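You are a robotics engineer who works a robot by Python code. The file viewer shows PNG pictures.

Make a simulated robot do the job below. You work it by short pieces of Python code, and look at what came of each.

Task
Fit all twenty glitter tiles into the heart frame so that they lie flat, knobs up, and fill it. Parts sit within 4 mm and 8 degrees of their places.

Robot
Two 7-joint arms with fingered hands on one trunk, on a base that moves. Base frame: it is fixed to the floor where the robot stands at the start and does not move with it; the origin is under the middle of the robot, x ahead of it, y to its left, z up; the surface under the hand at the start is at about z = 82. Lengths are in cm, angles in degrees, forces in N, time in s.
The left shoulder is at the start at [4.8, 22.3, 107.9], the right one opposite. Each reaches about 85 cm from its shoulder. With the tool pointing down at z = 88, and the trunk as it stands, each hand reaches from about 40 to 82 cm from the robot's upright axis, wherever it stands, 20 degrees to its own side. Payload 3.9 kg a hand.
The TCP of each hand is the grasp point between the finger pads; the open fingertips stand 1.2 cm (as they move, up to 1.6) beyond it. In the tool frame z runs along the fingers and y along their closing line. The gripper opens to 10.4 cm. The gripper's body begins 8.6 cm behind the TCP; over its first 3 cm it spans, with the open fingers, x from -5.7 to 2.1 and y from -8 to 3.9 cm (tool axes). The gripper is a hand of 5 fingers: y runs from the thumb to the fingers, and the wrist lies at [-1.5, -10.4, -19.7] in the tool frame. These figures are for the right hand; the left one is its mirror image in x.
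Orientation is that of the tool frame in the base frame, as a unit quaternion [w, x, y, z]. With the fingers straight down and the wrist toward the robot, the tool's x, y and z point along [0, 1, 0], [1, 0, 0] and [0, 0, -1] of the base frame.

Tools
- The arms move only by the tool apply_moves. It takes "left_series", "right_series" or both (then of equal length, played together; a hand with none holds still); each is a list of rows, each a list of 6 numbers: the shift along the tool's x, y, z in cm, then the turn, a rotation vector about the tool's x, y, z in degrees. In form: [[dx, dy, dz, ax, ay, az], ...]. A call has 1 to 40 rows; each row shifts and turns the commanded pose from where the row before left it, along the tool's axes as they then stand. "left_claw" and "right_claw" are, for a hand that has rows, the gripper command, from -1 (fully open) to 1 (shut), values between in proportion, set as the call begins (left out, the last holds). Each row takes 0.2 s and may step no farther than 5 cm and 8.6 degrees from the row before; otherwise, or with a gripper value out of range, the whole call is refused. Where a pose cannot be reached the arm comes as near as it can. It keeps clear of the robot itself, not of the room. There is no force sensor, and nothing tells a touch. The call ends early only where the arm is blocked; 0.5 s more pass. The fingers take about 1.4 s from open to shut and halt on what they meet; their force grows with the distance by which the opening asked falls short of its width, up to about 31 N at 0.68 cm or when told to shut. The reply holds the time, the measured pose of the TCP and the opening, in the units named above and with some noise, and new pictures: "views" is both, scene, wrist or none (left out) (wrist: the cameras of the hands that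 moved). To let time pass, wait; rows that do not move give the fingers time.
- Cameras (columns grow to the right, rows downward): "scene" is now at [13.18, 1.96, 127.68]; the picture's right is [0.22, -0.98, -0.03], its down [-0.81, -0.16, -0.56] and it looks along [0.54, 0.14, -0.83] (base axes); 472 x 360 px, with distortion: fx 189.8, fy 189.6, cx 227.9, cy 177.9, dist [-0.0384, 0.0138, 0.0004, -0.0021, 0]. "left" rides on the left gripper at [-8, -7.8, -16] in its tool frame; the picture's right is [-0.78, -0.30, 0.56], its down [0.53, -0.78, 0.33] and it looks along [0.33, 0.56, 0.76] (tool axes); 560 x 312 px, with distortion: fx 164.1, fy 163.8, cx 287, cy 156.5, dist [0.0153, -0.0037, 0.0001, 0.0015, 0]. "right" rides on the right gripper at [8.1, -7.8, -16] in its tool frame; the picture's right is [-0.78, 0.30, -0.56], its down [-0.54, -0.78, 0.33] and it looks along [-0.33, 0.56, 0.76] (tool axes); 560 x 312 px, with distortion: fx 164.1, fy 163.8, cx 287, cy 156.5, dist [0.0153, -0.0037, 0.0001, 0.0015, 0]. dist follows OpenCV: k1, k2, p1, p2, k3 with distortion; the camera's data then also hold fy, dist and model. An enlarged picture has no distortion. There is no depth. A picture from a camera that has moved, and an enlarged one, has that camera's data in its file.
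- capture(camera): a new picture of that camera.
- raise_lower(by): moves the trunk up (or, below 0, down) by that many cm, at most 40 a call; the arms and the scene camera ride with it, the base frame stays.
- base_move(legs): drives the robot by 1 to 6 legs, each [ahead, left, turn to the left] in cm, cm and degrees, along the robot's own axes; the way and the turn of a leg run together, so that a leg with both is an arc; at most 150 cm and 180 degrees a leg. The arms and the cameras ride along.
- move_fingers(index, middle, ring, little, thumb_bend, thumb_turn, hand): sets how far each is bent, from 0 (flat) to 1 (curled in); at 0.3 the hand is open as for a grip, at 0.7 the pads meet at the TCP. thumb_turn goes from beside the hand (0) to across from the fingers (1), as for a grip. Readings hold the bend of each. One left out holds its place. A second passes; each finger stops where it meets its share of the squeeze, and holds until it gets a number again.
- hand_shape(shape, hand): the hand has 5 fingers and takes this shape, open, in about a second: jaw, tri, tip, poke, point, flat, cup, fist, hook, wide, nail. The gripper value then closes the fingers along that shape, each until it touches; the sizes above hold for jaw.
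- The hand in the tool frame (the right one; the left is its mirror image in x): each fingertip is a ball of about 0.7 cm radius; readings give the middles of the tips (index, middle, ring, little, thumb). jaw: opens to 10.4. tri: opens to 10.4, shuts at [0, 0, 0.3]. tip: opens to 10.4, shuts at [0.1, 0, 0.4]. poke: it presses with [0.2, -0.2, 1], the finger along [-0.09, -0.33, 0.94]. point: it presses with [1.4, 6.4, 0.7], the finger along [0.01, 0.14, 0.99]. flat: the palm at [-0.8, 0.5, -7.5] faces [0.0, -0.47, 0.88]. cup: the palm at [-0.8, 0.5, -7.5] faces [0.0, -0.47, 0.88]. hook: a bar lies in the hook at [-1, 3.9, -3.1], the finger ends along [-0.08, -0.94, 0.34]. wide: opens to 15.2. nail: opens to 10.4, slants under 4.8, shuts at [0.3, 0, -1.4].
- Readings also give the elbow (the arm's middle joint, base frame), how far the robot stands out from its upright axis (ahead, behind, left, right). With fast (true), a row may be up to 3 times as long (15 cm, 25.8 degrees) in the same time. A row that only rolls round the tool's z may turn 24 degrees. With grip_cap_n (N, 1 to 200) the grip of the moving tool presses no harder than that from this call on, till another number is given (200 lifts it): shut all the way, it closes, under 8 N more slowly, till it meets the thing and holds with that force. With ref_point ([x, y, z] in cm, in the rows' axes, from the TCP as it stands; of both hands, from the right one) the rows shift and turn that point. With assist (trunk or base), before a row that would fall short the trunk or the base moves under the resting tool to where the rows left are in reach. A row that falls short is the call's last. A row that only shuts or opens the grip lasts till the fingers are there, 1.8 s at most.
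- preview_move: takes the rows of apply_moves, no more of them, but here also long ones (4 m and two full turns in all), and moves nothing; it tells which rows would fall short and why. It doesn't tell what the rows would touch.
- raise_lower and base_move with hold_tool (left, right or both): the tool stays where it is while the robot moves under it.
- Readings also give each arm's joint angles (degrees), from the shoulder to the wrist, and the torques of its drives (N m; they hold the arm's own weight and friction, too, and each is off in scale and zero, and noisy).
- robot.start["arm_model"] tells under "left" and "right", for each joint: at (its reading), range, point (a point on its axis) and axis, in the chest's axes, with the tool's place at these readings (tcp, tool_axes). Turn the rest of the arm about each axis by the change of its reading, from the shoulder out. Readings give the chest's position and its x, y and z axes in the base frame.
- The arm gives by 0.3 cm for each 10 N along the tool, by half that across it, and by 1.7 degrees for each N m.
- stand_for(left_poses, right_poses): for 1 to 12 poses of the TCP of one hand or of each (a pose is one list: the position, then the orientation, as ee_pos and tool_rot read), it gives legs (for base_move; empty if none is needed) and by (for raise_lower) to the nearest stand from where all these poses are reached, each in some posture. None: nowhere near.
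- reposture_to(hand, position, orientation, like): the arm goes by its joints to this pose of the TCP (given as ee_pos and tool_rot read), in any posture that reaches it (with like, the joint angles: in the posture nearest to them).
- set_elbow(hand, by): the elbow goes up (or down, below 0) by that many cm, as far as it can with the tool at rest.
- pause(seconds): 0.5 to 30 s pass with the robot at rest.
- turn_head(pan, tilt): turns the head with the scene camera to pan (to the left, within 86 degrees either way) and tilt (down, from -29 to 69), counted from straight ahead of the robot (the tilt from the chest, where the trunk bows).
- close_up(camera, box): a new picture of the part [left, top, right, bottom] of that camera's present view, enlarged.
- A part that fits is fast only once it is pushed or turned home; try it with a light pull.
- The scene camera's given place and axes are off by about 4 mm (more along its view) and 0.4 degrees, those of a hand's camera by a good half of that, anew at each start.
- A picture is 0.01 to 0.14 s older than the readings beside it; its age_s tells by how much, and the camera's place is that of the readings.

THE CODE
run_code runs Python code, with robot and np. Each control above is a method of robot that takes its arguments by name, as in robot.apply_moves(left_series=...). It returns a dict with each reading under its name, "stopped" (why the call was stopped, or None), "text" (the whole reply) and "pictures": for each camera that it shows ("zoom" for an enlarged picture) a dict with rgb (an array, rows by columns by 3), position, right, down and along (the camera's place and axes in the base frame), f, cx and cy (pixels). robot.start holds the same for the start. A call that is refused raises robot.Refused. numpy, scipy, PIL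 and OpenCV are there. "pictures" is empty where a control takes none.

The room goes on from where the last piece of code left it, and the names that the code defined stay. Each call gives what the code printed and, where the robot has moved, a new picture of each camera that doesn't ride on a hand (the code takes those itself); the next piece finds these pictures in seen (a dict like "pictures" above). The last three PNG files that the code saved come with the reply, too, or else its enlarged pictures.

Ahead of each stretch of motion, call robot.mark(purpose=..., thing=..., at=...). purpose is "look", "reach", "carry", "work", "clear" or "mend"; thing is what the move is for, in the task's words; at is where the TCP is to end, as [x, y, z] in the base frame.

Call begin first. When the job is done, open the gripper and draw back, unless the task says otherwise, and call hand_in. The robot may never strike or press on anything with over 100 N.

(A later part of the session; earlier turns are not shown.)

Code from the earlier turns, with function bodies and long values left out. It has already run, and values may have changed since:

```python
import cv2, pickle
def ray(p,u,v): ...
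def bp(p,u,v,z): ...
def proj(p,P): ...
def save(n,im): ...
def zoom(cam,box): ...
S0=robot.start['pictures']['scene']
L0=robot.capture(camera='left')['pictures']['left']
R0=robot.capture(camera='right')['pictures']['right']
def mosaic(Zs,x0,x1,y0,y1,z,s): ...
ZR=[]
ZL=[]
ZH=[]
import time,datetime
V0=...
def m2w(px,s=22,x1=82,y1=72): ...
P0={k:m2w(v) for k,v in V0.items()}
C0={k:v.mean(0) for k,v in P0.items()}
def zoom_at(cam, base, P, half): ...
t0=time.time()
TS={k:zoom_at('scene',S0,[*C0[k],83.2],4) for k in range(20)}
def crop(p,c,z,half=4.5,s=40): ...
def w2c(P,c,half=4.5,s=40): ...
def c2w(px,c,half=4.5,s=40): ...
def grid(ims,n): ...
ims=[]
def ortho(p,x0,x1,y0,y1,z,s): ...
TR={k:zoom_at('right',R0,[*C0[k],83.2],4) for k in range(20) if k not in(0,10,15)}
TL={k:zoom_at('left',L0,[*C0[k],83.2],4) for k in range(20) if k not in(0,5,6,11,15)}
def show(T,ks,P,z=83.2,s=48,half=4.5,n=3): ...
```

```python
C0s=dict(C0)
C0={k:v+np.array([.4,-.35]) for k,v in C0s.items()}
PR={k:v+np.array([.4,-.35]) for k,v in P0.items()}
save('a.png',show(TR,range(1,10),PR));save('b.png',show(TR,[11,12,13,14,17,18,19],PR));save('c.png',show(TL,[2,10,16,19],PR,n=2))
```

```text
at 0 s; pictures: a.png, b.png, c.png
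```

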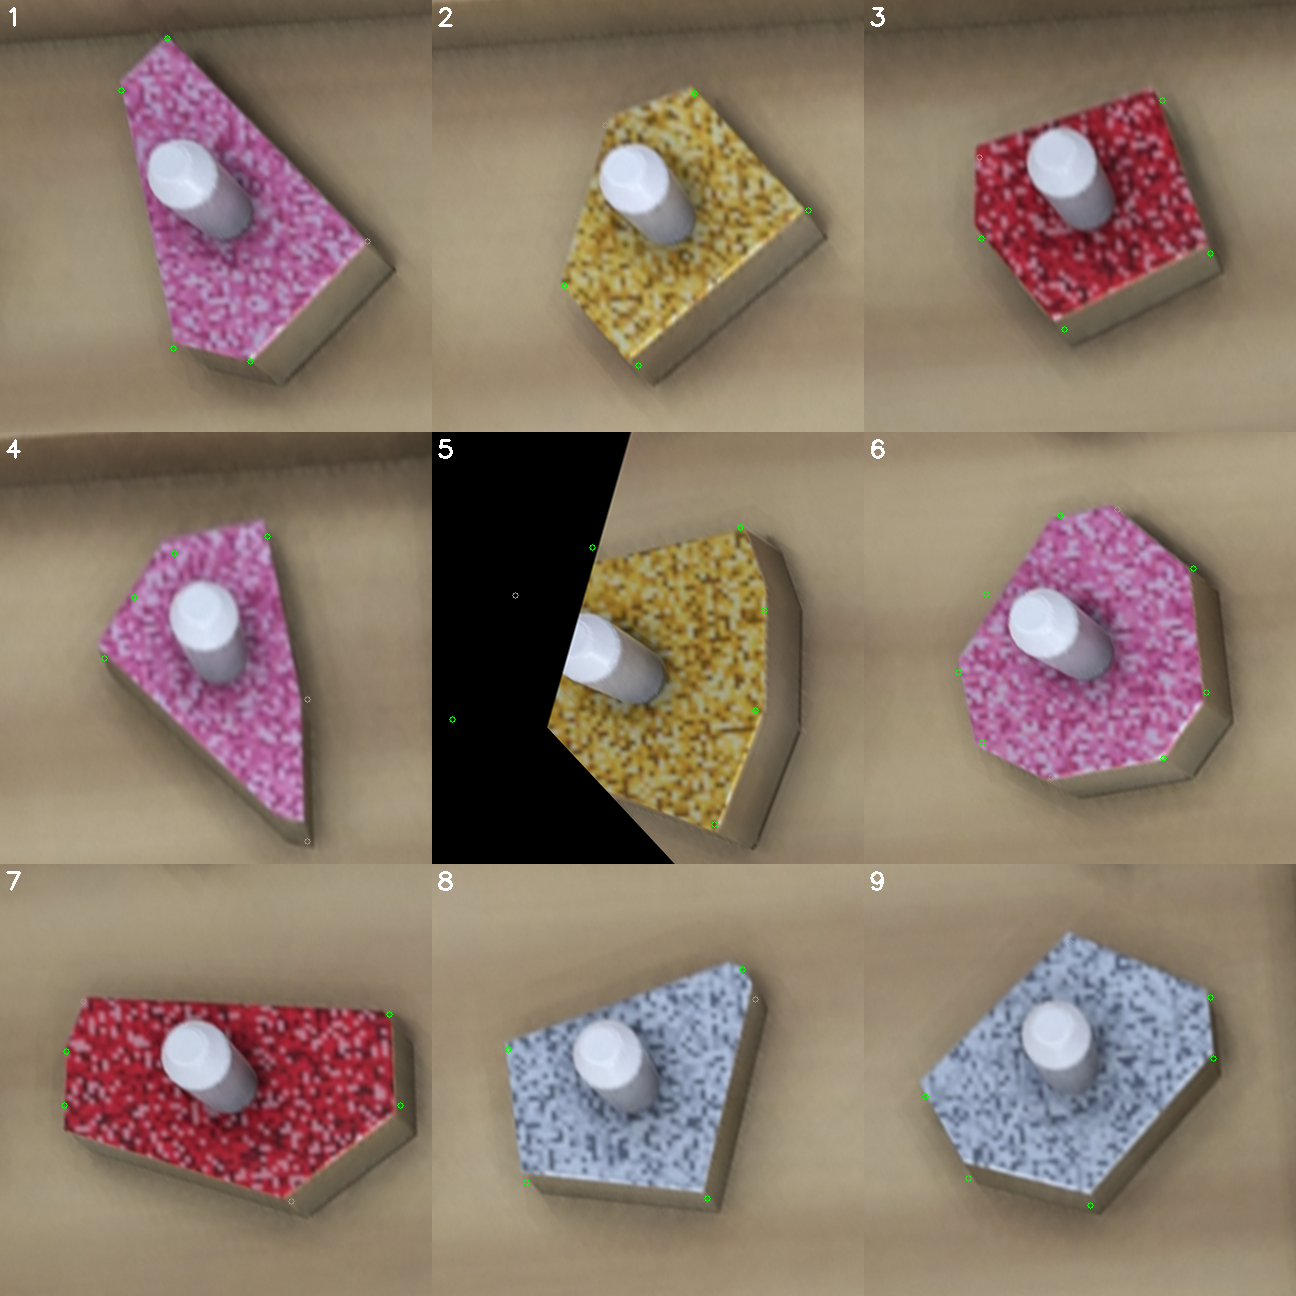

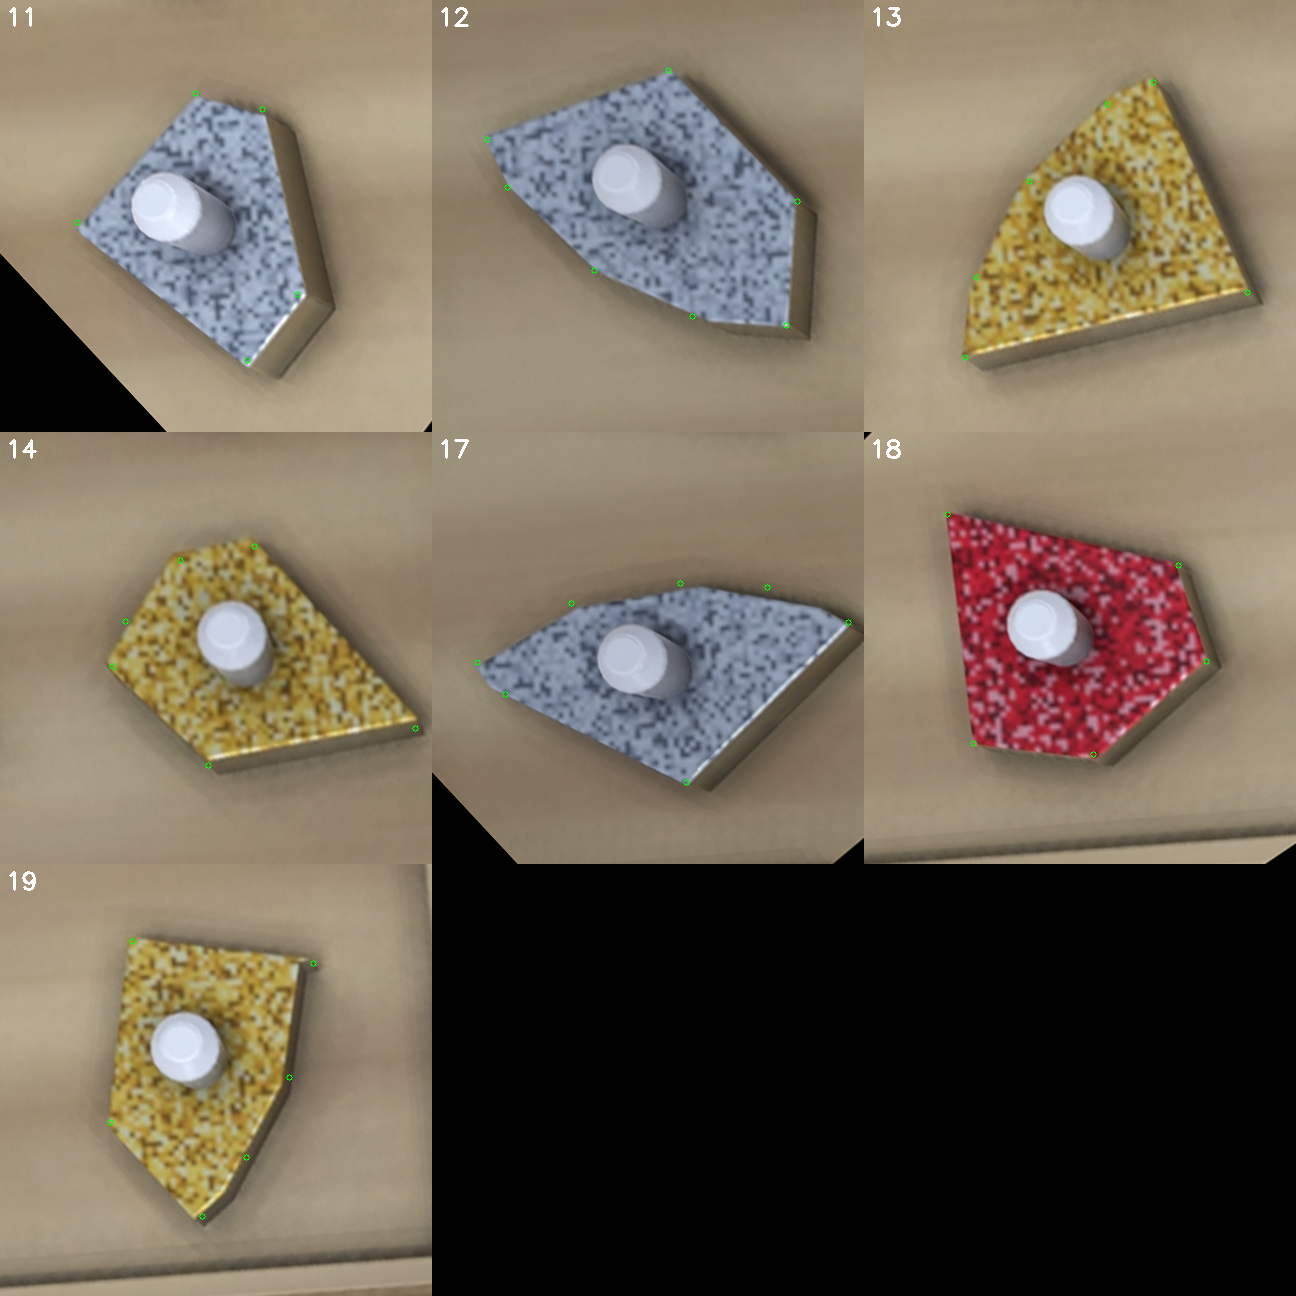

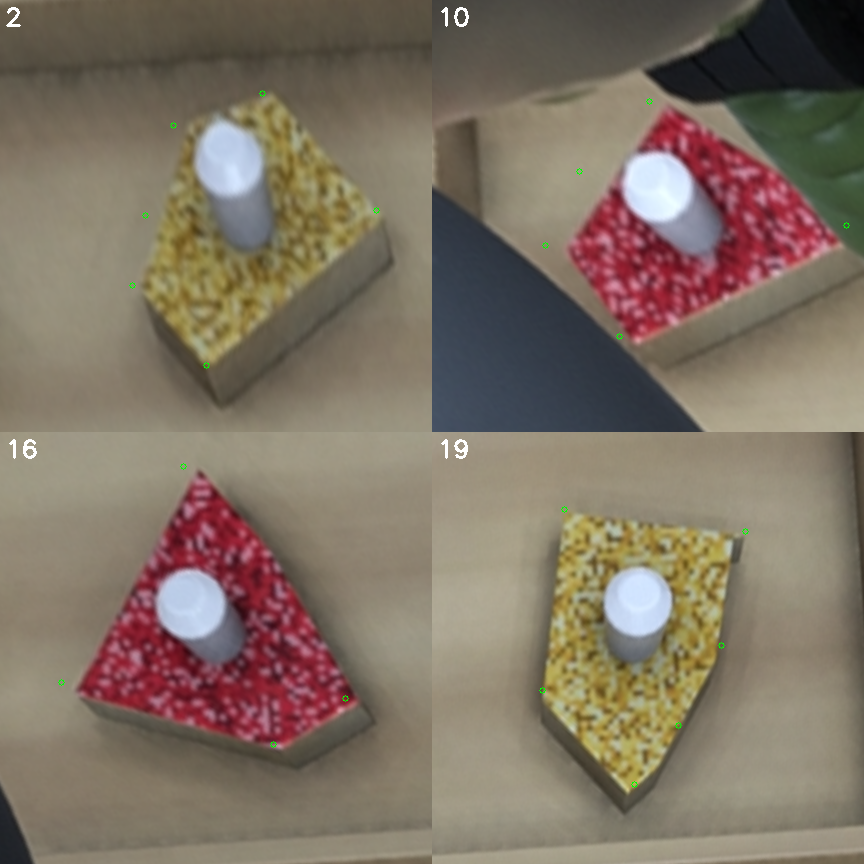

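```python
VR={1:[(167,38),(367,242),(250,359),(176,345),(121,82)],
2:[(692,85),(804,209),(629,357),(563,287),(607,122)],
3:[(1155,89),(1207,243),(1058,321),(974,224),(976,146)],
4:[(263,519),(302,702),(303,822),(292,820),(99,648),(163,541)],
6:[(1116,504),(1190,566),(1205,699),(1163,759),(1050,779),(980,747),(958,661),(1048,519)],
7:[(86,997),(390,1012),(395,1112),(288,1196),(66,1130),(67,1045)],
8:[(729,961),(742,965),(752,983),(704,1192),(525,1173),(506,1044)],
9:[(1070,932),(1210,992),(1213,1053),(1091,1193),(967,1163),(920,1083)],
11:[(199,96),(264,112),(303,293),(248,366),(76,228)],
12:[(670,71),(797,201),(790,325),(712,321),(596,270),(506,184),(486,138)],
13:[(1154,77),(1248,288),(965,355),(972,285),(1027,175),(1120,90)],
14:[(252,537),(416,718),(209,759),(106,664),(172,553)],
17:[(476,665),(576,606),(697,586),(820,606),(848,623),(688,783),(483,684)],
18:[(947,512),(1179,566),(1209,662),(1102,759),(972,745)],
19:[(133,937),(310,959),(299,964),(284,1083),(226,1185),(195,1217),(110,1123)]}
VS={0:[(55,104),(95,100),(300,141),(316,170),(297,287),(85,347)],
5:[(1174,527),(1196,582),(1191,706),(1146,825),(884,722),(975,571)],
10:[(648,98),(848,225),(617,336),(545,243)],
15:[(286,96),(372,250),(264,388),(101,193),(103,175)],
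16:[(617,34),(690,120),(778,266),(704,310),(492,252)]}
PT={}
for k,v in VR.items(): PT[k]=c2w(np.array(v)%432,C0[k],4.5,48)
for k,v in VS.items(): PT[k]=c2w(np.array(v)%432,C0s[k],4.5,48)+np.array([.4,-.35])
def area(P): return .5*np.sum(P[:,0]*np.roll(P[:,1],-1)-P[:,1]*np.roll(P[:,0],-1))
def cent(P):
    Q=np.roll(P,-1,0);c=P[:,0]*Q[:,1]-Q[:,0]*P[:,1]
    return ((P+Q)*c[:,None]).sum(0)/(3*c.sum())
def angs(P):
    e=np.roll(P,-1,0)-P;a=np.degrees(np.arctan2(e[:,1],e[:,0]));return 180-((a-np.roll(a,1)+180)%360-180)
for k in range(20):
    if area(PT[k])<0: PT[k]=PT[k][::-1].copy()
    P=PT[k];L=np.linalg.norm(np.roll(P,-1,0)-P,axis=1)
    print(k,round(area(P),1),cent(P).round(2),' '.join(f'<{a:.0f}> {l:.2f}' for a,l in zip(angs(P),L)))
HV=m2w([(491,330),(524,281),(572,246),(631,229),(692,233),(748,258),(793,301),(820,356),(826,416),(811,475),(674,793),(352,649),(300,615),(264,565),(247,506),(251,448),(274,393),(315,349),(369,322),(429,316)],24,92,10)
if area(HV)<0: HV=HV[::-1].copy()
print(area(HV),sum(area(p) for p in PT.values()),sum(np.linalg.norm(np.roll(P,-1,0)-P,axis=1).sum() for P in PT.values()))
print(' '.join(f'<{a:.0f}> {l:.2f}' for a,l in zip(angs(HV),np.linalg.norm(np.roll(HV,-1,0)-HV,axis=1))))
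try:
    import shapely;print(shapely.__version__)
except Exception as e: print(e)
```

```text
0 20.4 [70.85 62.23] <81> 4.59 <115> 2.47 <142> 0.69 <130> 4.36 <163> 0.84 <89> 5.10
1 18.3 [71.34 53.39] <122> 5.60 <113> 1.57 <124> 3.45 <91> 5.95 <91> 1.33
2 15.8 [71.99 44.61] <128> 3.56 <122> 2.00 <93> 4.77 <88> 3.48 <109> 1.93
3 15.1 [72.57 35.88] <109> 1.63 <138> 2.67 <103> 3.50 <99> 3.39 <91> 3.91
4 15.2 [73.24 27.12] <133> 2.60 <101> 5.39 <149> 0.23 <79> 2.50 <168> 3.90 <90> 2.13
5 26.1 [62.49 61.63] <134> 3.67 <80> 5.86 <89> 2.65 <162> 2.59 <156> 1.23 <99> 4.25
6 21.5 [63.02 52.79] <135> 3.50 <133> 1.85 <129> 1.60 <145> 2.39 <135> 1.53 <139> 2.79 <136> 2.01 <128> 1.45
7 21.9 [63.63 44.03] <159> 1.77 <106> 4.83 <125> 2.83 <125> 2.09 <96> 6.34 <109> 1.08
8 17.0 [64.24 35.26] <102> 2.72 <104> 3.75 <97> 4.47 <138> 0.43 <136> 0.28 <142> 4.96
9 20.4 [64.86 26.51] <105> 1.93 <134> 2.66 <117> 3.87 <136> 1.27 <116> 3.17 <112> 4.43
10 15.5 [54.18 61.11] <107> 2.45 <102> 5.34 <58> 4.94 <93> 3.71
11 15.0 [54.67 52.22] <86> 4.59 <88> 1.90 <131> 3.86 <116> 1.39 <119> 3.76
12 21.0 [55.25 43.43] <87> 1.04 <157> 2.59 <160> 2.64 <159> 1.63 <90> 2.59 <132> 3.79 <114> 4.08
13 19.0 [55.91 34.67] <158> 2.62 <159> 2.56 <159> 1.47 <71> 6.06 <79> 4.81 <93> 0.76
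14 17.1 [56.54 25.93] <132> 2.69 <102> 2.92 <126> 4.40 <59> 5.09 <121> 1.70
15 18.1 [45.87 60.53] <120> 0.38 <134> 5.29 <78> 3.65 <113> 3.67 <96> 4.15
16 17.5 [46.43 51.69] <75> 4.58 <134> 1.79 <90> 3.55 <171> 2.35 <70> 5.24
17 18.0 [46.95 42.87] <136> 4.74 <109> 4.71 <76> 0.68 <158> 2.60 <161> 2.56 <159> 2.42 <100> 0.42
18 20.0 [47.51 34.05] <102> 2.72 <132> 3.01 <115> 2.10 <120> 4.96 <71> 4.88
19 16.0 [48.2  25.29] <131> 2.64 <86> 0.93 <166> 2.44 <158> 2.50 <238> 0.25 <32> 3.72 <90> 3.90
375.8550347222221 369.0935329861113 346.0084653468046
<162> 2.51 <159> 2.52 <160> 2.51 <160> 2.48 <161> 2.42 <160> 2.56 <160> 2.57 <159> 2.59 <171> 14.70 <89> 14.43 <171> 2.54 <160> 2.51 <160> 2.55 <160> 2.59 <160> 2.56 <160> 2.55 <160> 2.56 <160> 2.48 <160> 2.46 <249> 2.65
No module named 'shapely'
at 0 s; pictures: none, as the robot has not moved
```

```python
def rot(a): c,s=np.cos(a),np.sin(a);return np.array([[c,-s],[s,c]])
CT={k:cent(PT[k]) for k in PT}
PL={k:PT[k]-CT[k] for k in PT}
hc=cent(HV);HS=(HV-hc)*1.015
RES=10;OFF=16
def rast(P,shrink=0):
    m=np.zeros((320,320),np.uint8);cv2.fillPoly(m,[np.round((P+OFF)*RES*16).astype(np.int32)],1,shift=4)
    return m
def edges(P): return [(P[i],P[(i+1)%len(P)]) for i in range(len(P))]
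def samples(P,step=.25):
    out=[]
    for a,b in edges(P):
        n=max(1,int(np.linalg.norm(b-a)/step));out+= [a+(b-a)*(j+.5)/n for j in range(n)]
    return np.array(out)
SM={k:samples(PL[k]) for k in PL}
from scipy import ndimage as ndi
def sdf(occ): return (ndi.distance_transform_edt(occ==0)-ndi.distance_transform_edt(occ>0))/RES
def look(D,pts): 
    q=(pts+OFF)*RES; return ndi.map_coordinates(D,[q[...,1],q[...,0]],order=1,mode='nearest')
from scipy.optimize import least_squares
placed={}
occ=1-rast(HS)
def place(k,x): return PL[k]@rot(x[2]).T+x[:2]
for it in range(20):
    D=sdf(occ)
    E=[(b,a) for a,b in edges(HS)]+[e for k,x in placed.items() for e in edges(place(k,x))]
    cands=[]
    for k in PL:
        if k in placed: continue
        for a,b in edges(PL[k]):
            if np.linalg.norm(b-a)<1.3: continue
            for c,d in E:
                if np.linalg.norm(d-c)<1.3: continue
                th=np.arctan2(*(c-d)[::-1])-np.arctan2(*(b-a)[::-1]);R=rot(th)
                for t in (d-R@a,c-R@b):
                    v=look(D,SM[k]@R.T+t)
                    if v.min()>-.45: cands.append((np.sum(np.abs(v)<.3),k,np.r_[t,th]))
    cands.sort(key=lambda c:-c[0]);res=[]
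    for _,k,x in cands[:60]:
        f=lambda x:(lambda v:np.where(v<0,v*2,np.minimum(v,.3)))(look(D,SM[k]@rot(x[2]).T+x[:2])-.02)
        x=least_squares(f,x,diff_step=None,x_scale=[1,1,.3],max_nfev=15).x
        v=look(D,SM[k]@rot(x[2]).T+x[:2])
        res.append((np.exp(-(v/.17)**2).sum()*.25-5*np.sum(np.minimum(v+.15,0)**2),k,x))
    res.sort(key=lambda c:-c[0])
    if not res: break
    s,k,x=res[0];placed[k]=x;occ=occ|rast(place(k,x))
    print(k,round(s,1),x.round(2),[(kk,round(ss,1)) for ss,kk,xx in res if kk!=k or np.abs(xx[:2]-x[:2]).max()>.5][:2])
COL={**{k:(220,110,180) for k in(0,1,4,6,15)},**{k:(200,170,50) for k in(2,5,13,14,19)},**{k:(200,30,50) for k in(3,7,10,16,18)},**{k:(150,170,200) for k in(8,9,11,12,17)}}
def draw(H,pl,s=36,fn='a.png',PLx=None):
    PLx=PLx or PL
    im=np.full((int(28*s),int(28*s),3),255,np.uint8)
    f=lambda P:np.round(np.stack([(14-P[...,1])*s,(13-P[...,0])*s],-1)*16).astype(np.int32)
    cv2.fillPoly(im,[f(H)],(40,40,40),cv2.LINE_AA,4)
    for k,x in pl.items():
        P=PLx[k]@rot(x[2]).T+x[:2]
        cv2.fillPoly(im,[f(P)],COL[k],cv2.LINE_AA,4);cv2.polylines(im,[f(P)],True,(0,0,0),1,cv2.LINE_AA,4)
        cv2.putText(im,str(k),tuple((f(x[:2])//16).tolist()),0,.8,(255,255,255),2)
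    save(fn,im)
draw(HS,placed)
```

```text
1 8.4 [-9.83 -4.61 -1.18] [(5, np.float64(7.8)), (5, np.float64(7.8))]
17 7.0 [ 0.71 11.3   1.32] [(17, np.float64(7.0)), (17, np.float64(7.0))]
12 7.1 [5.16 7.56 4.03] [(18, np.float64(7.0)), (7, np.float64(6.9))]
18 7.0 [-3.28  9.23 -0.8 ] [(13, np.float64(6.6)), (13, np.float64(6.6))]
5 6.9 [-5.94  4.37 -0.04] [(13, np.float64(6.6)), (13, np.float64(6.6))]
2 7.3 [-8.74 -0.14  5.17] [(11, np.float64(6.9)), (8, np.float64(6.6))]
13 6.6 [ 5.17 -9.4  -2.22] [(9, np.float64(6.5)), (9, np.float64(6.5))]
7 7.7 [ 6.93 -6.24 -1.95] [(0, np.float64(7.5)), (11, np.float64(6.7))]
0 7.3 [ 0.8  -8.43  2.66] [(11, np.float64(6.7)), (11, np.float64(6.7))]
10 6.7 [-2.68 -6.84  2.03] [(9, np.float64(6.5)), (9, np.float64(6.5))]
9 6.5 [-1.5   4.92 -3.76] [(15, np.float64(6.4)), (15, np.float64(6.4))]
11 6.2 [ 9.22 -3.26  1.56] [(4, np.float64(5.9)), (4, np.float64(5.7))]
4 5.9 [-5.93 -4.64  1.32] [(14, np.float64(5.7)), (14, np.float64(5.7))]
15 6.2 [-4.43 -0.15  5.61] [(8, np.float64(6.1)), (15, np.float64(5.8))]
14 5.7 [ 6.88 -0.26  0.05] [(16, np.float64(5.7)), (14, np.float64(5.6))]
3 6.0 [ 4.44  2.98 -1.01] [(16, np.float64(5.7)), (19, np.float64(5.5))]
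16 5.7 [-0.88 -3.18  1.74] [(8, np.float64(5.4)), (8, np.float64(5.4))]
8 6.2 [1.23 0.64 0.53] [(19, np.float64(6.0)), (19, np.float64(5.4))]
at 0 s; pictures: a.png
```

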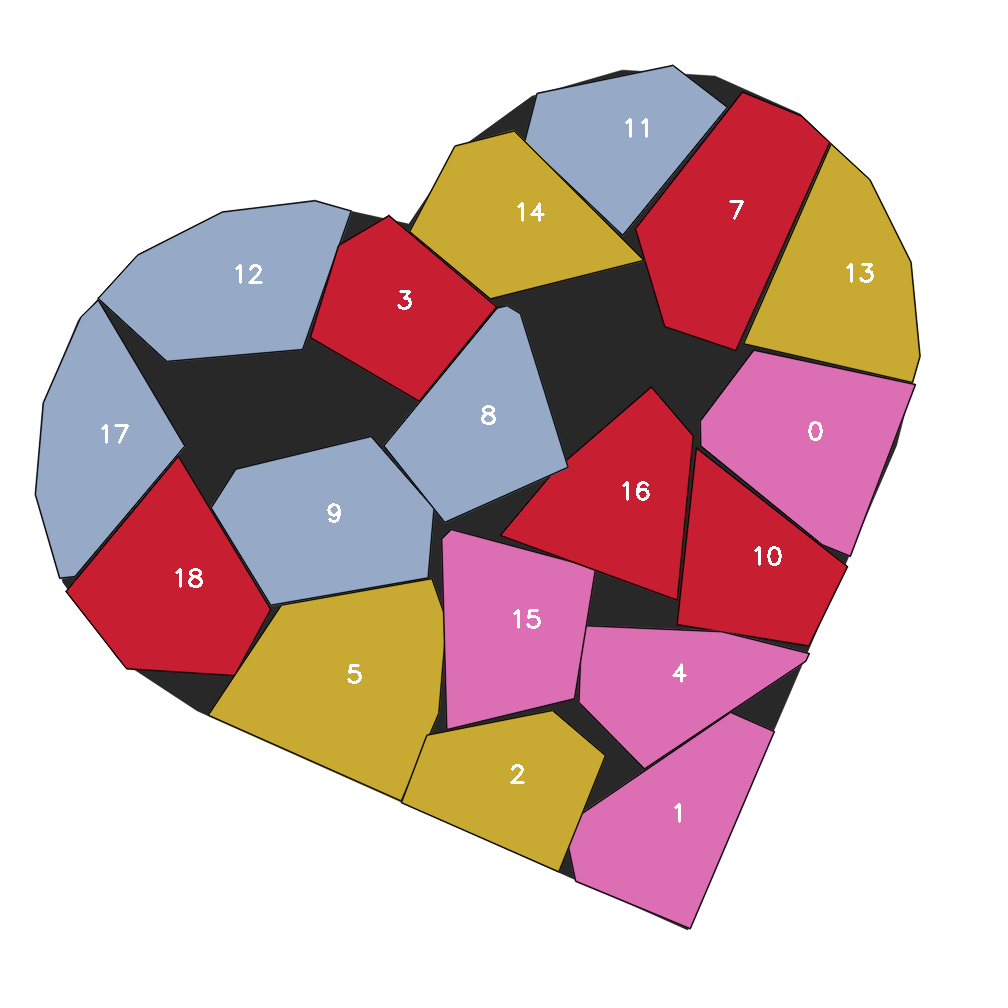

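```python
def procr(A,B):
    A=np.array(A);B=np.array(B);a=A.mean(0);b=B.mean(0);M=(B-b).T@(A-a)
    th=np.arctan2(M[1,0]-M[0,1],M[0,0]+M[1,1]);return np.r_[b-rot(th)@a,th]
HS=(HV-hc)*1.03
seed={19:{2:17,3:18,4:19},12:{1:14,2:15,3:16},5:{2:11,3:12,4:13},16:{3:10,4:11},13:{0:0,1:1,2:2},17:{3:4,4:5,5:6},4:{3:7,4:8}}
placed={k:procr([PL[k][i] for i in m],[HS[j] for j in m.values()]) for k,m in seed.items()}
def greedy(placed):
  occ=1-rast(HS)
  for k,x in placed.items(): occ=occ|rast(place(k,x))
  while len(placed)<20:
    D=sdf(occ)
    E=[(b,a) for a,b in edges(HS)]+[e for k,x in placed.items() for e in edges(place(k,x))]
    cands=[]
    for k in PL:
        if k in placed: continue
        for a,b in edges(PL[k]):
            if np.linalg.norm(b-a)<1.3: continue
            for c,d in E:
                if abs(np.linalg.norm(d-c)-np.linalg.norm(b-a))>.5: continue
                th=np.arctan2(*(c-d)[::-1])-np.arctan2(*(b-a)[::-1]);R=rot(th)
                for t in (d-R@a,c-R@b):
                    v=look(D,SM[k]@R.T+t)
                    if v.min()>-.6: cands.append((np.sum(np.abs(v)<.4),k,np.r_[t,th]))
    cands.sort(key=lambda c:-c[0]);res=[]
    for _,k,x in cands[:60]:
        f=lambda x:(lambda v:np.where(v<0,v*1.2,np.minimum(v,.4)))(look(D,SM[k]@rot(x[2]).T+x[:2])-.1)
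        x=least_squares(f,x,x_scale=[1,1,.3],max_nfev=15).x
        v=look(D,SM[k]@rot(x[2]).T+x[:2])
        res.append((np.exp(-((v-.1)/.25)**2).sum()*.25-5*np.sum(np.minimum(v+.15,0)**2),k,x))
    res.sort(key=lambda c:-c[0])
    if not res: break
    s,k,x=res[0];placed[k]=x;occ=occ|rast(place(k,x))
    print(k,round(s,1),x.round(2),[(kk,round(float(ss),1)) for ss,kk,xx in res if kk!=k or np.abs(xx[:2]-x[:2]).max()>.5][:2])
greedy(placed);draw(HS,placed)
```

```text
7 13.7 [ 2.17  9.13 -0.38] [(0, 10.0), (0, 10.0)]
14 11.3 [-2.43  7.53  4.2 ] [(0, 10.2), (0, 10.2)]
0 10.2 [4.3  2.86 5.94] [(15, 9.3), (15, 8.6)]
15 8.8 [ 5.39 -3.43  0.61] [(1, 8.5), (8, 8.4)]
9 8.4 [0.08 3.09 5.44] [(1, 7.7), (3, 7.7)]
18 10.2 [ 1.6  -1.71  4.33] [(8, 8.1), (8, 8.0)]
8 8.6 [-0.18 -5.15  0.61] [(3, 7.8), (3, 7.8)]
3 7.8 [-3.9   2.93 -0.29] [(1, 7.3), (2, 7.2)]
10 9.7 [-7.89  2.2  -0.84] [(2, 8.0), (2, 8.0)]
1 7.3 [-5.06 -6.76 -1.17] [(6, 7.3), (6, 7.3)]
6 8.4 [-3.65 -1.73  4.61] [(2, 8.3), (2, 8.3)]
2 8.3 [-9.48 -4.82  0.49] [(11, 8.3)]
11 6.8 [-8.05 -1.52 -0.72] []
at 0 s; pictures: a.png
```

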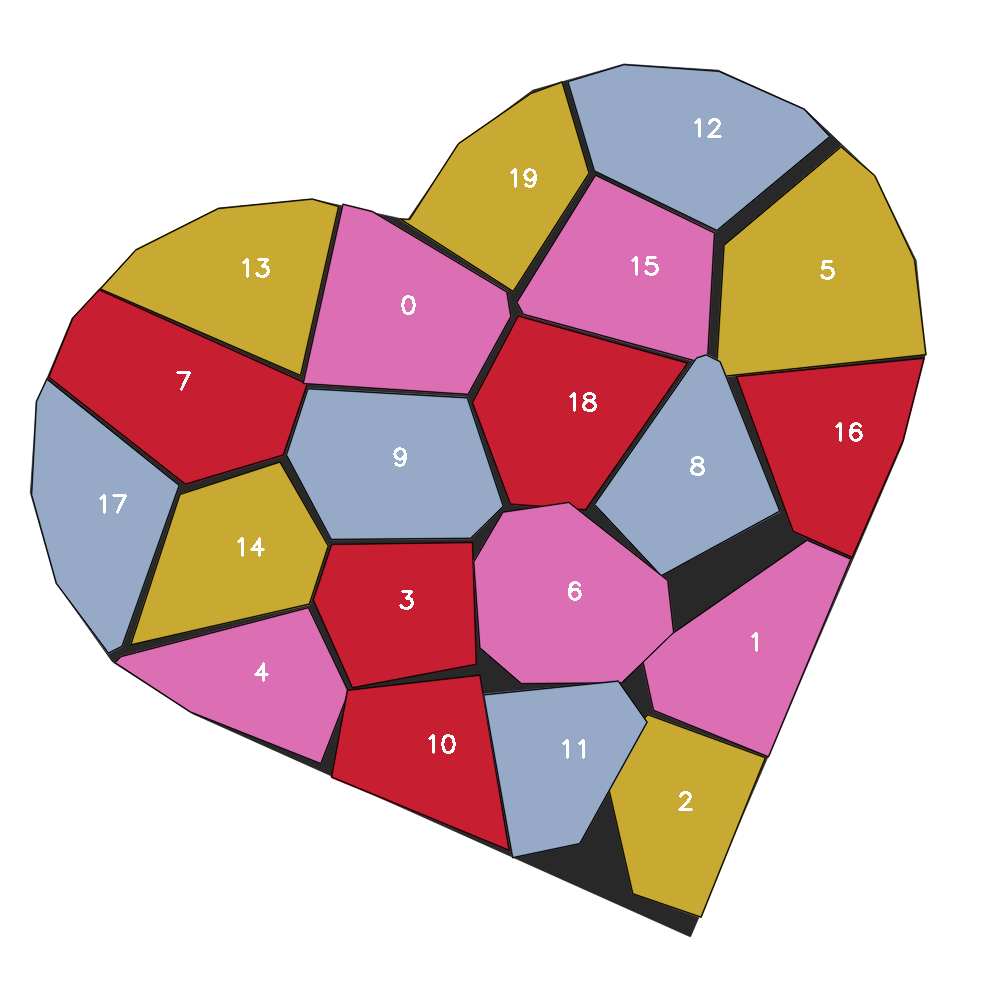

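```python
def elen(P): return np.linalg.norm(np.roll(P,-1,0)-P,axis=1)
def eidx(k,l): return int(np.argmin(abs(elen(PL[k])-l)))
def attach(k,pairs):
    A=[];B=[]
    for l,j,lj in pairs:
        a,b=edges(PL[k])[eidx(k,l)];c,d=edges(place(j,placed[j]))[eidx(j,lj)]
        n=np.array([(d-c)[1],-(d-c)[0]]);n=n/np.linalg.norm(n)*.15
        A+=[a,b];B+=[d+n,c+n]
    placed[k]=procr(A,B)
attach(6,[(3.5,3,3.39),(2.79,8,2.72),(2.01,18,2.1)])
attach(2,[(3.56,3,3.5),(2.0,4,2.13),(1.93,6,1.85)])
attach(1,[(3.45,2,3.48),(1.57,6,1.6)])
attach(10,[(5.34,1,5.6),(2.45,6,2.39)])
attach(11,[(3.76,10,3.71),(3.86,8,3.75),(1.9,16,1.79)])
def find_pairs(placed,H,PLx):
    pairs=[]
    Ps={k:PLx[k]@rot(x[2]).T+x[:2] for k,x in placed.items()}
    for k in Ps:
        for i,(a,b) in enumerate(edges(Ps[k])):
            L=np.linalg.norm(b-a)
            if L<.6: continue
            t=(b-a)/L;n=np.array([t[1],-t[0]]);best=None
            for j in list(Ps)+[-1]:
                if j==k: continue
                for m,(c,d) in enumerate(edges(Ps[j] if j>=0 else H)):
                    M=np.linalg.norm(d-c);u=(d-c)/M
                    if M<.6 or (u@t)*(1 if j<0 else -1)<.975: continue
                    s0,s1=sorted([(c-a)@t,(d-a)@t]);ov=min(s1,L)-max(s0,0)
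                    dist=abs(((a+b)/2-c)@np.array([u[1],-u[0]]))
                    if ov>.55*L and dist<.7 and (best is None or dist<best[0]): best=(dist,j,m)
            if best: pairs.append((k,i,best[1],best[2]))
            else: print('unmatched',k,i,round(L,2))
    return pairs
def gaps(X,H,pairs,PLx):
    Ps={k:PLx[k]@rot(X[k,2]).T+X[k,:2] for k in range(20)};out=[]
    for k,i,j,m in pairs:
        P=Ps[k];Q=Ps[j] if j>=0 else H
        c,d=Q[m],Q[(m+1)%len(Q)];u=(d-c)/np.linalg.norm(d-c);n=np.array([u[1],-u[0]])*(1 if j>=0 else -1)
        out.append([(P[i]-c)@n,(P[(i+1)%len(P)]-c)@n])
    return np.array(out)
pairs=find_pairs(placed,HS,PL);isw=np.array([p[2]<0 for p in pairs])
def f(v,free=False):
    X=v[:60].reshape(20,3);H=(HV-hc)*v[60];g=gaps(X,H,pairs,PL)
    return np.r_[(g-np.where(isw,v[61]/2,v[61])[:,None]).ravel()]
v0=np.r_[np.array([placed[k] for k in range(20)]).ravel(),1.03,.15]
sol=least_squares(f,v0,loss='soft_l1',f_scale=.05);print(sol.x[60:],np.std(sol.fun))
X=sol.x[:60].reshape(20,3);placed={k:X[k] for k in range(20)};HS=(HV-hc)*sol.x[60];draw(HS,placed)
for k in range(20): print(k,(CT[k]).round(1),(X[k,:2]+hc).round(1),round((np.degrees(X[k,2])+180)%360-180))
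```

```text
unmatched 0 2 0.69
[1.00554159 0.06351771] 0.027017922730129616
0 [70.8 62.2] [ 75.5 -10.5] -20
1 [71.3 53.4] [ 61.8 -15.6] -158
2 [72.  44.6] [ 63.8 -11.3] -65
3 [72.6 35.9] [ 67.5 -10.4] -17
4 [73.2 27.1] [65.7 -6.4] -126
5 [62.5 61.6] [ 76.8 -21.5] 28
6 [63.  52.8] [ 67.5 -14.7] 35
7 [63.6 44. ] [73.6 -4.3] -22
8 [64.2 35.3] [ 70.9 -18.2] 33
9 [64.9 26.5] [ 71.4 -10.3] -48
10 [54.2 61.1] [ 63.9 -18.2] -82
11 [54.7 52.2] [ 67.5 -19.9] 105
12 [55.3 43.4] [ 80.5 -18.2] -160
13 [55.9 34.7] [76.7 -6.1] -38
14 [56.5 25.9] [69.1 -5.9] -120
15 [45.9 60.5] [ 76.7 -16.4] 34
16 [46.4 51.7] [ 72.3 -21.9] -54
17 [46.9 42.9] [70.2 -2.1] 97
18 [47.5 34.1] [ 72.9 -15. ] -113
19 [48.2 25.3] [ 79.1 -13.2] 155
at 0 s; pictures: a.png
```

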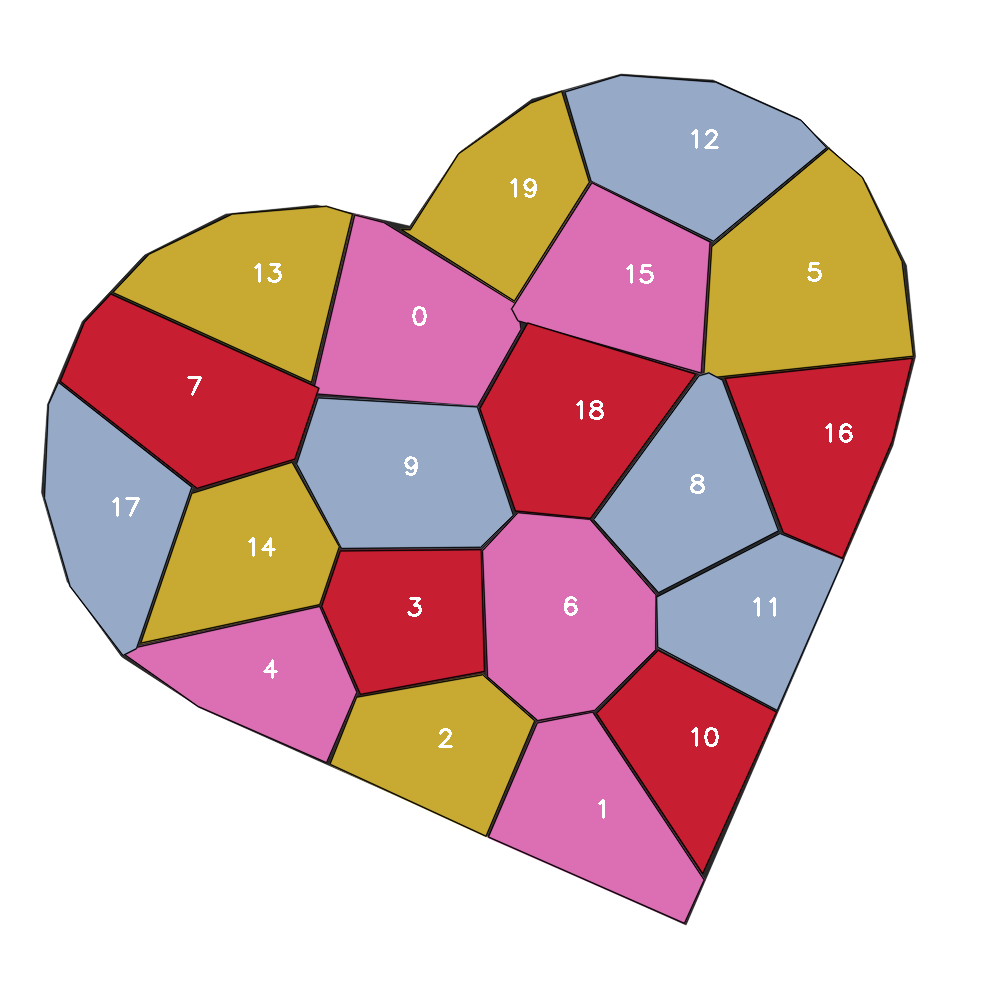

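```python
from scipy.spatial.transform import Rotation as Rot
R00=np.array([[0,1,0],[1,0,0],[0,0,-1.]]).T
def Rz(a): return Rot.from_euler('z',a,degrees=True).as_matrix()
def q2R(q): return Rot.from_quat([q[1],q[2],q[3],q[0]]).as_matrix()
def R2q(R): q=Rot.from_matrix(R).as_quat();return [float(q[3]),float(q[0]),float(q[1]),float(q[2])]
def pose(p,yaw): return [float(a) for a in p]+R2q(Rz(yaw)@R00)
for nm,ps in [('far tray',[pose([71,62,85],0)]),('far heart',[pose([80,-18,85],0)]),('heart-45',[pose([80,-18,85],-45)]),('both',[pose([71,62,85],20),pose([80,-18,85],-30)]),('both2',[pose([71,44,85],20),pose([70,-15,85],-30)])]:
    print(nm,robot.stand_for(left_poses=ps)['text'])
print(robot.stand_for(right_poses=[pose([80,-18,85],0)])['text'])
zb=zoom('scene',[140,190,340,340]);save('a.png',cv2.resize(zb['rgb'],None,fx=2,fy=2))
zb2=zoom('left',[400,100,560,260]);save('b.png',cv2.resize(zb2['rgb'],None,fx=2,fy=2))
```

```text
far tray legs: [[0.0, 30.0, 0.0], [0.0, 0.0, -15.0]]
by: -10.0
far heart legs: [[7.5, -30.0, 0.0], [0.0, 0.0, -15.0]]
by: -10.0
heart-45 legs: [[0.0, -7.5, 0.0], [0.0, 0.0, -60.0]]
by: -10.0
both legs: [[0.0, 15.0, 0.0], [0.0, 0.0, -60.0]]
by: -10.0
both2 legs: [[0.0, 0.0, -30.0]]
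by: -10.0
legs: [[0.0, 0.0, 30.0]]
by: -10.0
at 0 s; pictures: scene, a.png, b.png
```

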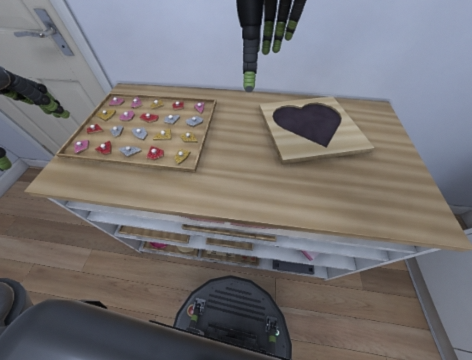

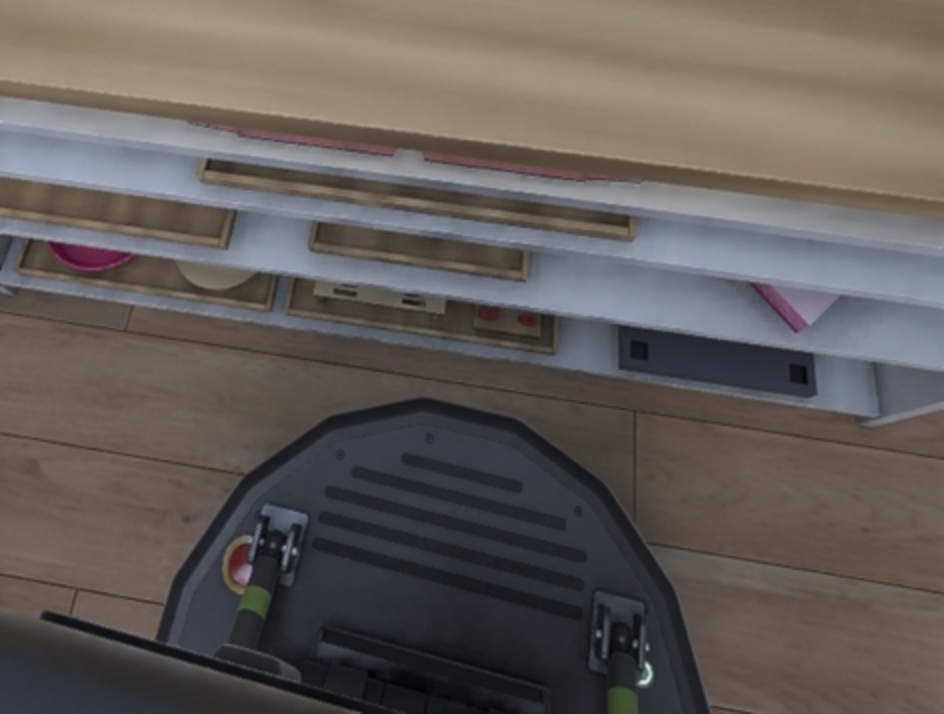

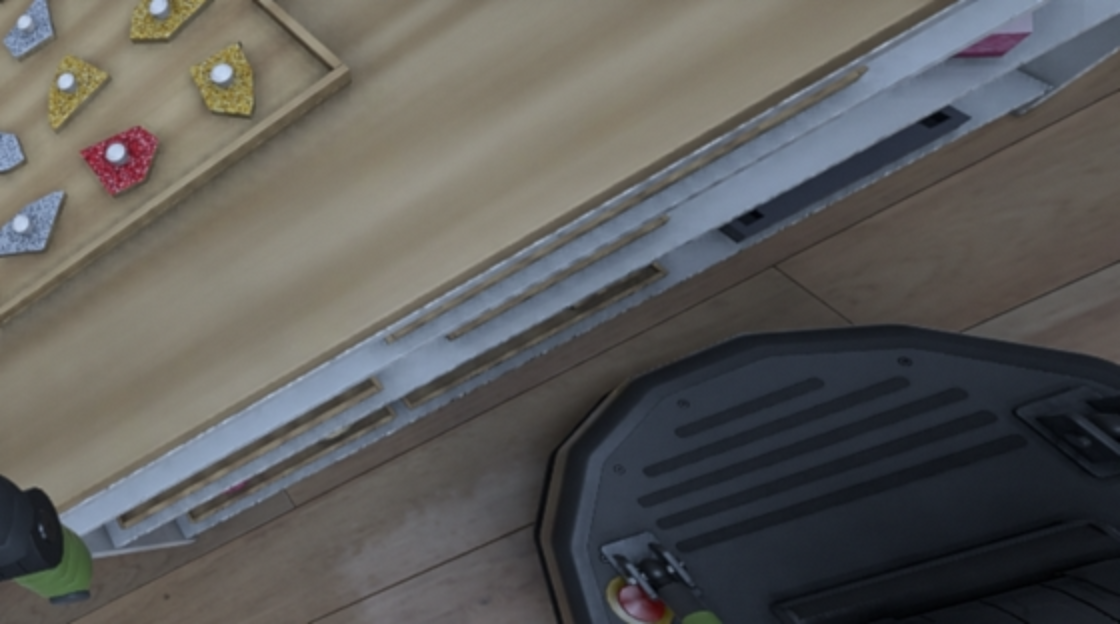

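```python
def tri(obs):
    A=np.zeros((3,3));b=np.zeros(3)
    for p,uv in obs:
        d=ray(p,*uv);d=d/np.linalg.norm(d);M=np.eye(3)-np.outer(d,d);A+=M;b+=M@p['position']
    P=np.linalg.solve(A,b)
    return P,[round(float(np.linalg.norm(np.cross(P-p['position'],ray(p,*uv)/np.linalg.norm(ray(p,*uv))))),2) for p,uv in obs]
for a,b in [((429,438),(684,403)),((340,455),(620,469)),((578,511),(904,361)),((640,350),(748,217)),((798,374),(935,120)),((556,354),(665,272))]:
    print(tri([(zb,np.array(a)/2),(zb2,np.array(b)/2)]))
for uv in [(420,398),(520,418),(610,485),(680,610),(710,712),(330,415),(240,480),(175,580),(155,640)]:
    print(uv,bp(zb,uv[0]/2,uv[1]/2,22).round(1))
for uv in [(0,283),(400,345),(870,418)]: print(uv,bp(zb,uv[0]/2,uv[1]/2,6).round(1))
for uv in [(0,82),(470,145),(940,200)]: print(uv,bp(zb,uv[0]/2,uv[1]/2,82).round(1))
print(robot.preview_move(left_series=[[0,30,22,0,0,0],[0,10,0,0,0,0],[0,10,0,0,0,0]])['text'])
```

```text
(array([21.35083563,  4.56689355, 26.26538903]), [0.36, 0.36])
(array([17.97951163, 13.02497127, 26.15675076]), [0.37, 0.37])
(array([ 18.35186753, -10.88468729,  25.81701537]), [0.31, 0.31])
(array([ 36.94395212, -18.13224352,  11.50661538]), [0.17, 0.17])
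(array([ 37.93463635, -36.22177876,  12.73600852]), [0.11, 0.11])
(array([35.104755  , -8.51743025,  9.23224213]), [0.53, 0.53])
(420, 398) [24.8  6.5 22. ]
(520, 418) [25.2 -4.3 22. ]
(610, 485) [ 21.2 -14.2  22. ]
(680, 610) [ 12.4 -21.7  22. ]
(710, 712) [  5.5 -24.7  22. ]
(330, 415) [21.2 15.6 22. ]
(240, 480) [13.4 23.1 22. ]
(175, 580) [ 4.  26.7 22. ]
(155, 640) [-0.8 26.9 22. ]
(0, 283) [28.1 65.5  6. ]
(400, 345) [32. 11.  6.]
(870, 418) [ 36.1 -46.8   6. ]
(0, 82) [29.  31.1 82. ]
(470, 145) [30.9  3.9 82. ]
(940, 200) [ 32.9 -20.5  82. ]
left hand would fall short: row 3 (row 3: the arm is stretched; short by 2.5 cm and 0.0 degrees; the last pose is in reach with the trunk moved by -10.0 cm; with assist the robot looks for a place from which the rows are in reach)
left fingertips at the last pose, as now bent (base frame): [[84.5, 36.4, 85.4], [84.6, 38.1, 85.3], [84.7, 39.8, 85.7], [84.4, 41.3, 87.6], [72.8, 37.0, 85.5]]
at 0 s; pictures: scene
```

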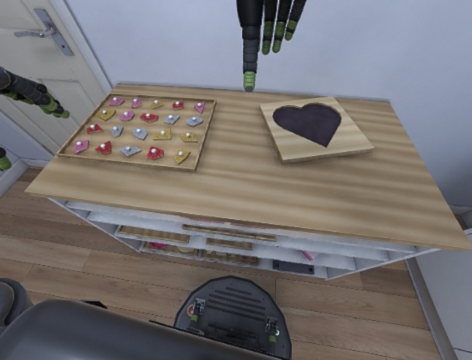

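```python
AM=robot.start['arm_model']
class Arm:
    def __init__(s,m):
        s.at=np.array(m['at']);s.rg=np.array(m['range']);s.p=np.array(m['point']);s.a=np.array(m['axis']);s.a/=np.linalg.norm(s.a,axis=1)[:,None]
        s.tcp=np.array(m['tcp']);s.R=Rot.from_matrix(np.array(m['tool_axes']).T).as_matrix()
        s.K=[np.array([[0,-a[2],a[1]],[a[2],0,-a[0]],[-a[1],a[0],0]]) for a in s.a]
    def fk(s,q):
        R=np.eye(3);t=np.zeros(3);pts=[];axs=[]
        for i in range(7):
            pts.append(R@s.p[i]+t);axs.append(R@s.a[i])
            th=np.radians(q[i]-s.at[i]);Ri=np.eye(3)+np.sin(th)*s.K[i]+(1-np.cos(th))*s.K[i]@s.K[i]
            t=R@(s.p[i]-Ri@s.p[i])+t;R=R@Ri
        return R@s.tcp+t,R@s.R,np.array(pts),np.array(axs)
    def ik(s,p,R,q0,n=60,mar=4):
        q=np.array(q0,float);lo=s.rg[:,0]+mar;hi=s.rg[:,1]-mar
        for it in range(n):
            P,Rr,pts,axs=s.fk(q)
            e=np.r_[p-P,20*Rot.from_matrix(R@Rr.T).as_rotvec()]
            if np.linalg.norm(e)<.02: break
            J=np.vstack([np.cross(axs,P-pts).T,20*axs.T])
            for _ in range(2):
                dq=np.degrees(J.T@np.linalg.solve(J@J.T+1.0*np.eye(6),e))
                bad=((q>=hi)&(dq>0))|((q<=lo)&(dq<0))
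                if not bad.any(): break
                J[:,bad]=0
            dq*=min(1,20/max(1e-9,np.abs(dq).max()));q=np.clip(q+dq,lo,hi)
        return q,np.linalg.norm(e)
AL=Arm(AM['left']);AR=Arm(AM['right'])
P,R,pts,axs=AL.fk(AL.at)
print(pts.round(1))
def inter(i,j):
    A=sum(np.eye(3)-np.outer(axs[k],axs[k]) for k in(i,j));b=sum((np.eye(3)-np.outer(axs[k],axs[k]))@pts[k] for k in(i,j));return np.linalg.solve(A,b)
sh=inter(0,1);wr=inter(5,6);print(sh,wr,R.T@(wr-P),R.T@axs[6])
mx=0
for q4 in (2,10,20,30,45,60):
    q=AL.at.copy();q[3]=q4;P,R,pts,axs=AL.fk(q);print(q4,np.linalg.norm(inter(5,6)-sh))
# reach against trunk height, from the planner
for z in (85,):
  for x in (70,75,80,85,90,95,100):
    print(x,robot.stand_for(left_poses=[pose([x,22,z],0)])['text'].replace('\n',' '))
```

```text
[[  4.   15.2   0.1]
 [  4.   22.1   0.1]
 [ -0.6  30.5   2.3]
 [-10.1  50.4   9. ]
 [ -2.   47.5  13.8]
 [ 14.8  38.2  21.3]
 [ 18.6  38.2  17.4]]
[ 3.97966668 22.10999619  0.10202031] [14.75023999 38.16430763 21.30025281] [  1.5012536  -10.44245846 -19.72248498] [ 3.38028861e-05 -6.01851874e-01 -7.98607739e-01]
2 63.059807682192165
10 63.10875403217927
20 62.73837323301801
30 61.89129191309129
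45 59.74201617805513
60 56.57256822249404
70 legs: [] by: -10.0
75 legs: [[0.0, 0.0, -15.0]] by: -10.0
80 legs: [[0.0, 0.0, -30.0]] by: -10.0
85 legs: [[0.0, 15.0, 0.0], [0.0, 0.0, -60.0]] by: -10.0
90 legs: [[0.0, 15.0, 0.0], [0.0, 0.0, -60.0]] by: -10.0
95 legs: None by: None
100 legs: None by: None
at 0 s; pictures: scene
```

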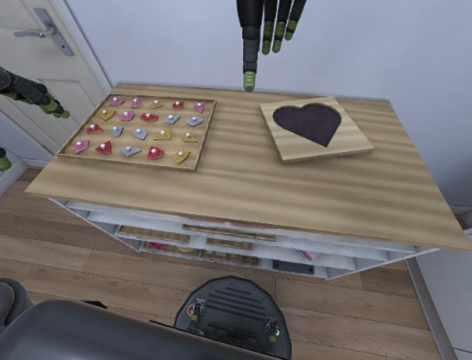

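```python
for z in (85,95):
  for x in (79,81,83,85,87,89,92,95):
    r=robot.preview_move(left_series=[[21-37.11,x-28.67,107.62-z,0,0,0]])
    print(z,x,r['text'].split('\n')[0][:260])
print(r.keys())
```

```text
85 79 left hand would fall short: row 1 (row 1: the arm is stretched; short by 0.8 cm and 0.0 degrees; the last pose is in reach with the trunk moved by -15.0 cm; with assist the robot looks for a place from which the rows are in reach)
85 81 left hand would fall short: row 1 (row 1: the arm is stretched; short by 3.1 cm and 0.0 degrees; the last pose is in reach with the trunk moved by -10.0 cm; with assist the robot looks for a place from which the rows are in reach)
85 83 left hand would fall short: row 1 (row 1: the arm is stretched; short by 5.3 cm and 0.0 degrees; the last pose is in reach with the trunk moved by -15.0 cm; with assist the robot looks for a place from which the rows are in reach)
85 85 left hand would fall short: row 1 (row 1: the arm is stretched; short by 7.5 cm and 0.0 degrees; no clear posture reaches the last pose from here; it does with the base 10.0 cm ahead and 0.0 to the left and the trunk moved by -15.0; with assist the robot looks
85 87 left hand would fall short: row 1 (row 1: the arm is stretched; short by 9.6 cm and 0.0 degrees; no clear posture reaches the last pose from here; it does with the base 10.0 cm ahead and 0.0 to the left and the trunk moved by -15.0; with assist the robot looks
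85 89 left hand would fall short: row 1 (row 1: the arm is stretched; short by 11.9 cm and 0.0 degrees; no clear posture reaches the last pose from here; it does with the base 10.0 cm ahead and 0.0 to the left and the trunk moved by -15.0; with assist the robot look
85 92 left hand would fall short: row 1 (row 1: the arm is stretched; short by 15.0 cm and 0.0 degrees; no clear posture reaches the last pose from here; it does with the base 20.0 cm ahead and 0.0 to the left; with assist the robot looks for a place from which the 
85 95 left hand would fall short: row 1 (row 1: the arm is stretched; short by 18.4 cm and 0.0 degrees; no clear posture reaches the last pose from here; it does with the base 20.0 cm ahead and 0.0 to the left and the trunk moved by -15.0; with assist the robot look
95 79 left hand would fall short: row 1 (row 1: the arm is stretched; short by 1.2 cm and 0.0 degrees; the last pose is in reach with the trunk moved by -5.0 cm; with assist the robot looks for a place from which the rows are in reach)
95 81 left hand would fall short: row 1 (row 1: the arm is stretched; short by 3.4 cm and 0.0 degrees; no clear posture reaches the last pose from here; it does with the base 10.0 cm ahead and 0.0 to the left; it does with the tool turned by [0.0, -30.0, 0.0] degree
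95 83 left hand would fall short: row 1 (row 1: the arm is stretched; short by 5.6 cm and 0.0 degrees; no clear posture reaches the last pose from here; it does with the base 10.0 cm ahead and 0.0 to the left; with assist the robot looks for a place from which the r
95 85 left hand would fall short: row 1 (row 1: the arm is stretched; short by 7.8 cm and 0.0 degrees; no clear posture reaches the last pose from here; it does with the base 10.0 cm ahead and 0.0 to the left and the trunk moved by -15.0; with assist the robot looks
95 87 left hand would fall short: row 1 (row 1: the arm is stretched; short by 10.0 cm and 0.0 degrees; no clear posture reaches the last pose from here; it does with the base 20.0 cm ahead and 0.0 to the left; with assist the robot looks for a place from which the 
95 89 left hand would fall short: row 1 (row 1: the arm is stretched; short by 12.1 cm and 0.0 degrees; no clear posture reaches the last pose from here; it does with the base 20.0 cm ahead and 0.0 to the left; with assist the robot looks for a place from which the 
95 92 left hand would fall short: row 1 (row 1: the arm is stretched; short by 15.3 cm and 0.0 degrees; no clear posture reaches the last pose from here; it does with the base 20.0 cm ahead and 0.0 to the left; with assist the robot looks for a place from which the 
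95 95 left hand would fall short: row 1 (row 1: the arm is stretched; short by 18.5 cm and 0.0 degrees; no clear posture reaches the last pose from here; it does with the base 20.0 cm ahead and 0.0 to the left and the trunk moved by -15.0; with assist the robot look
dict_keys(['stopped', 'text', 'left hand would fall short', 'left fingertips at the last pose, as now bent (base frame)', 'pictures'])
at 0 s; pictures: scene
```

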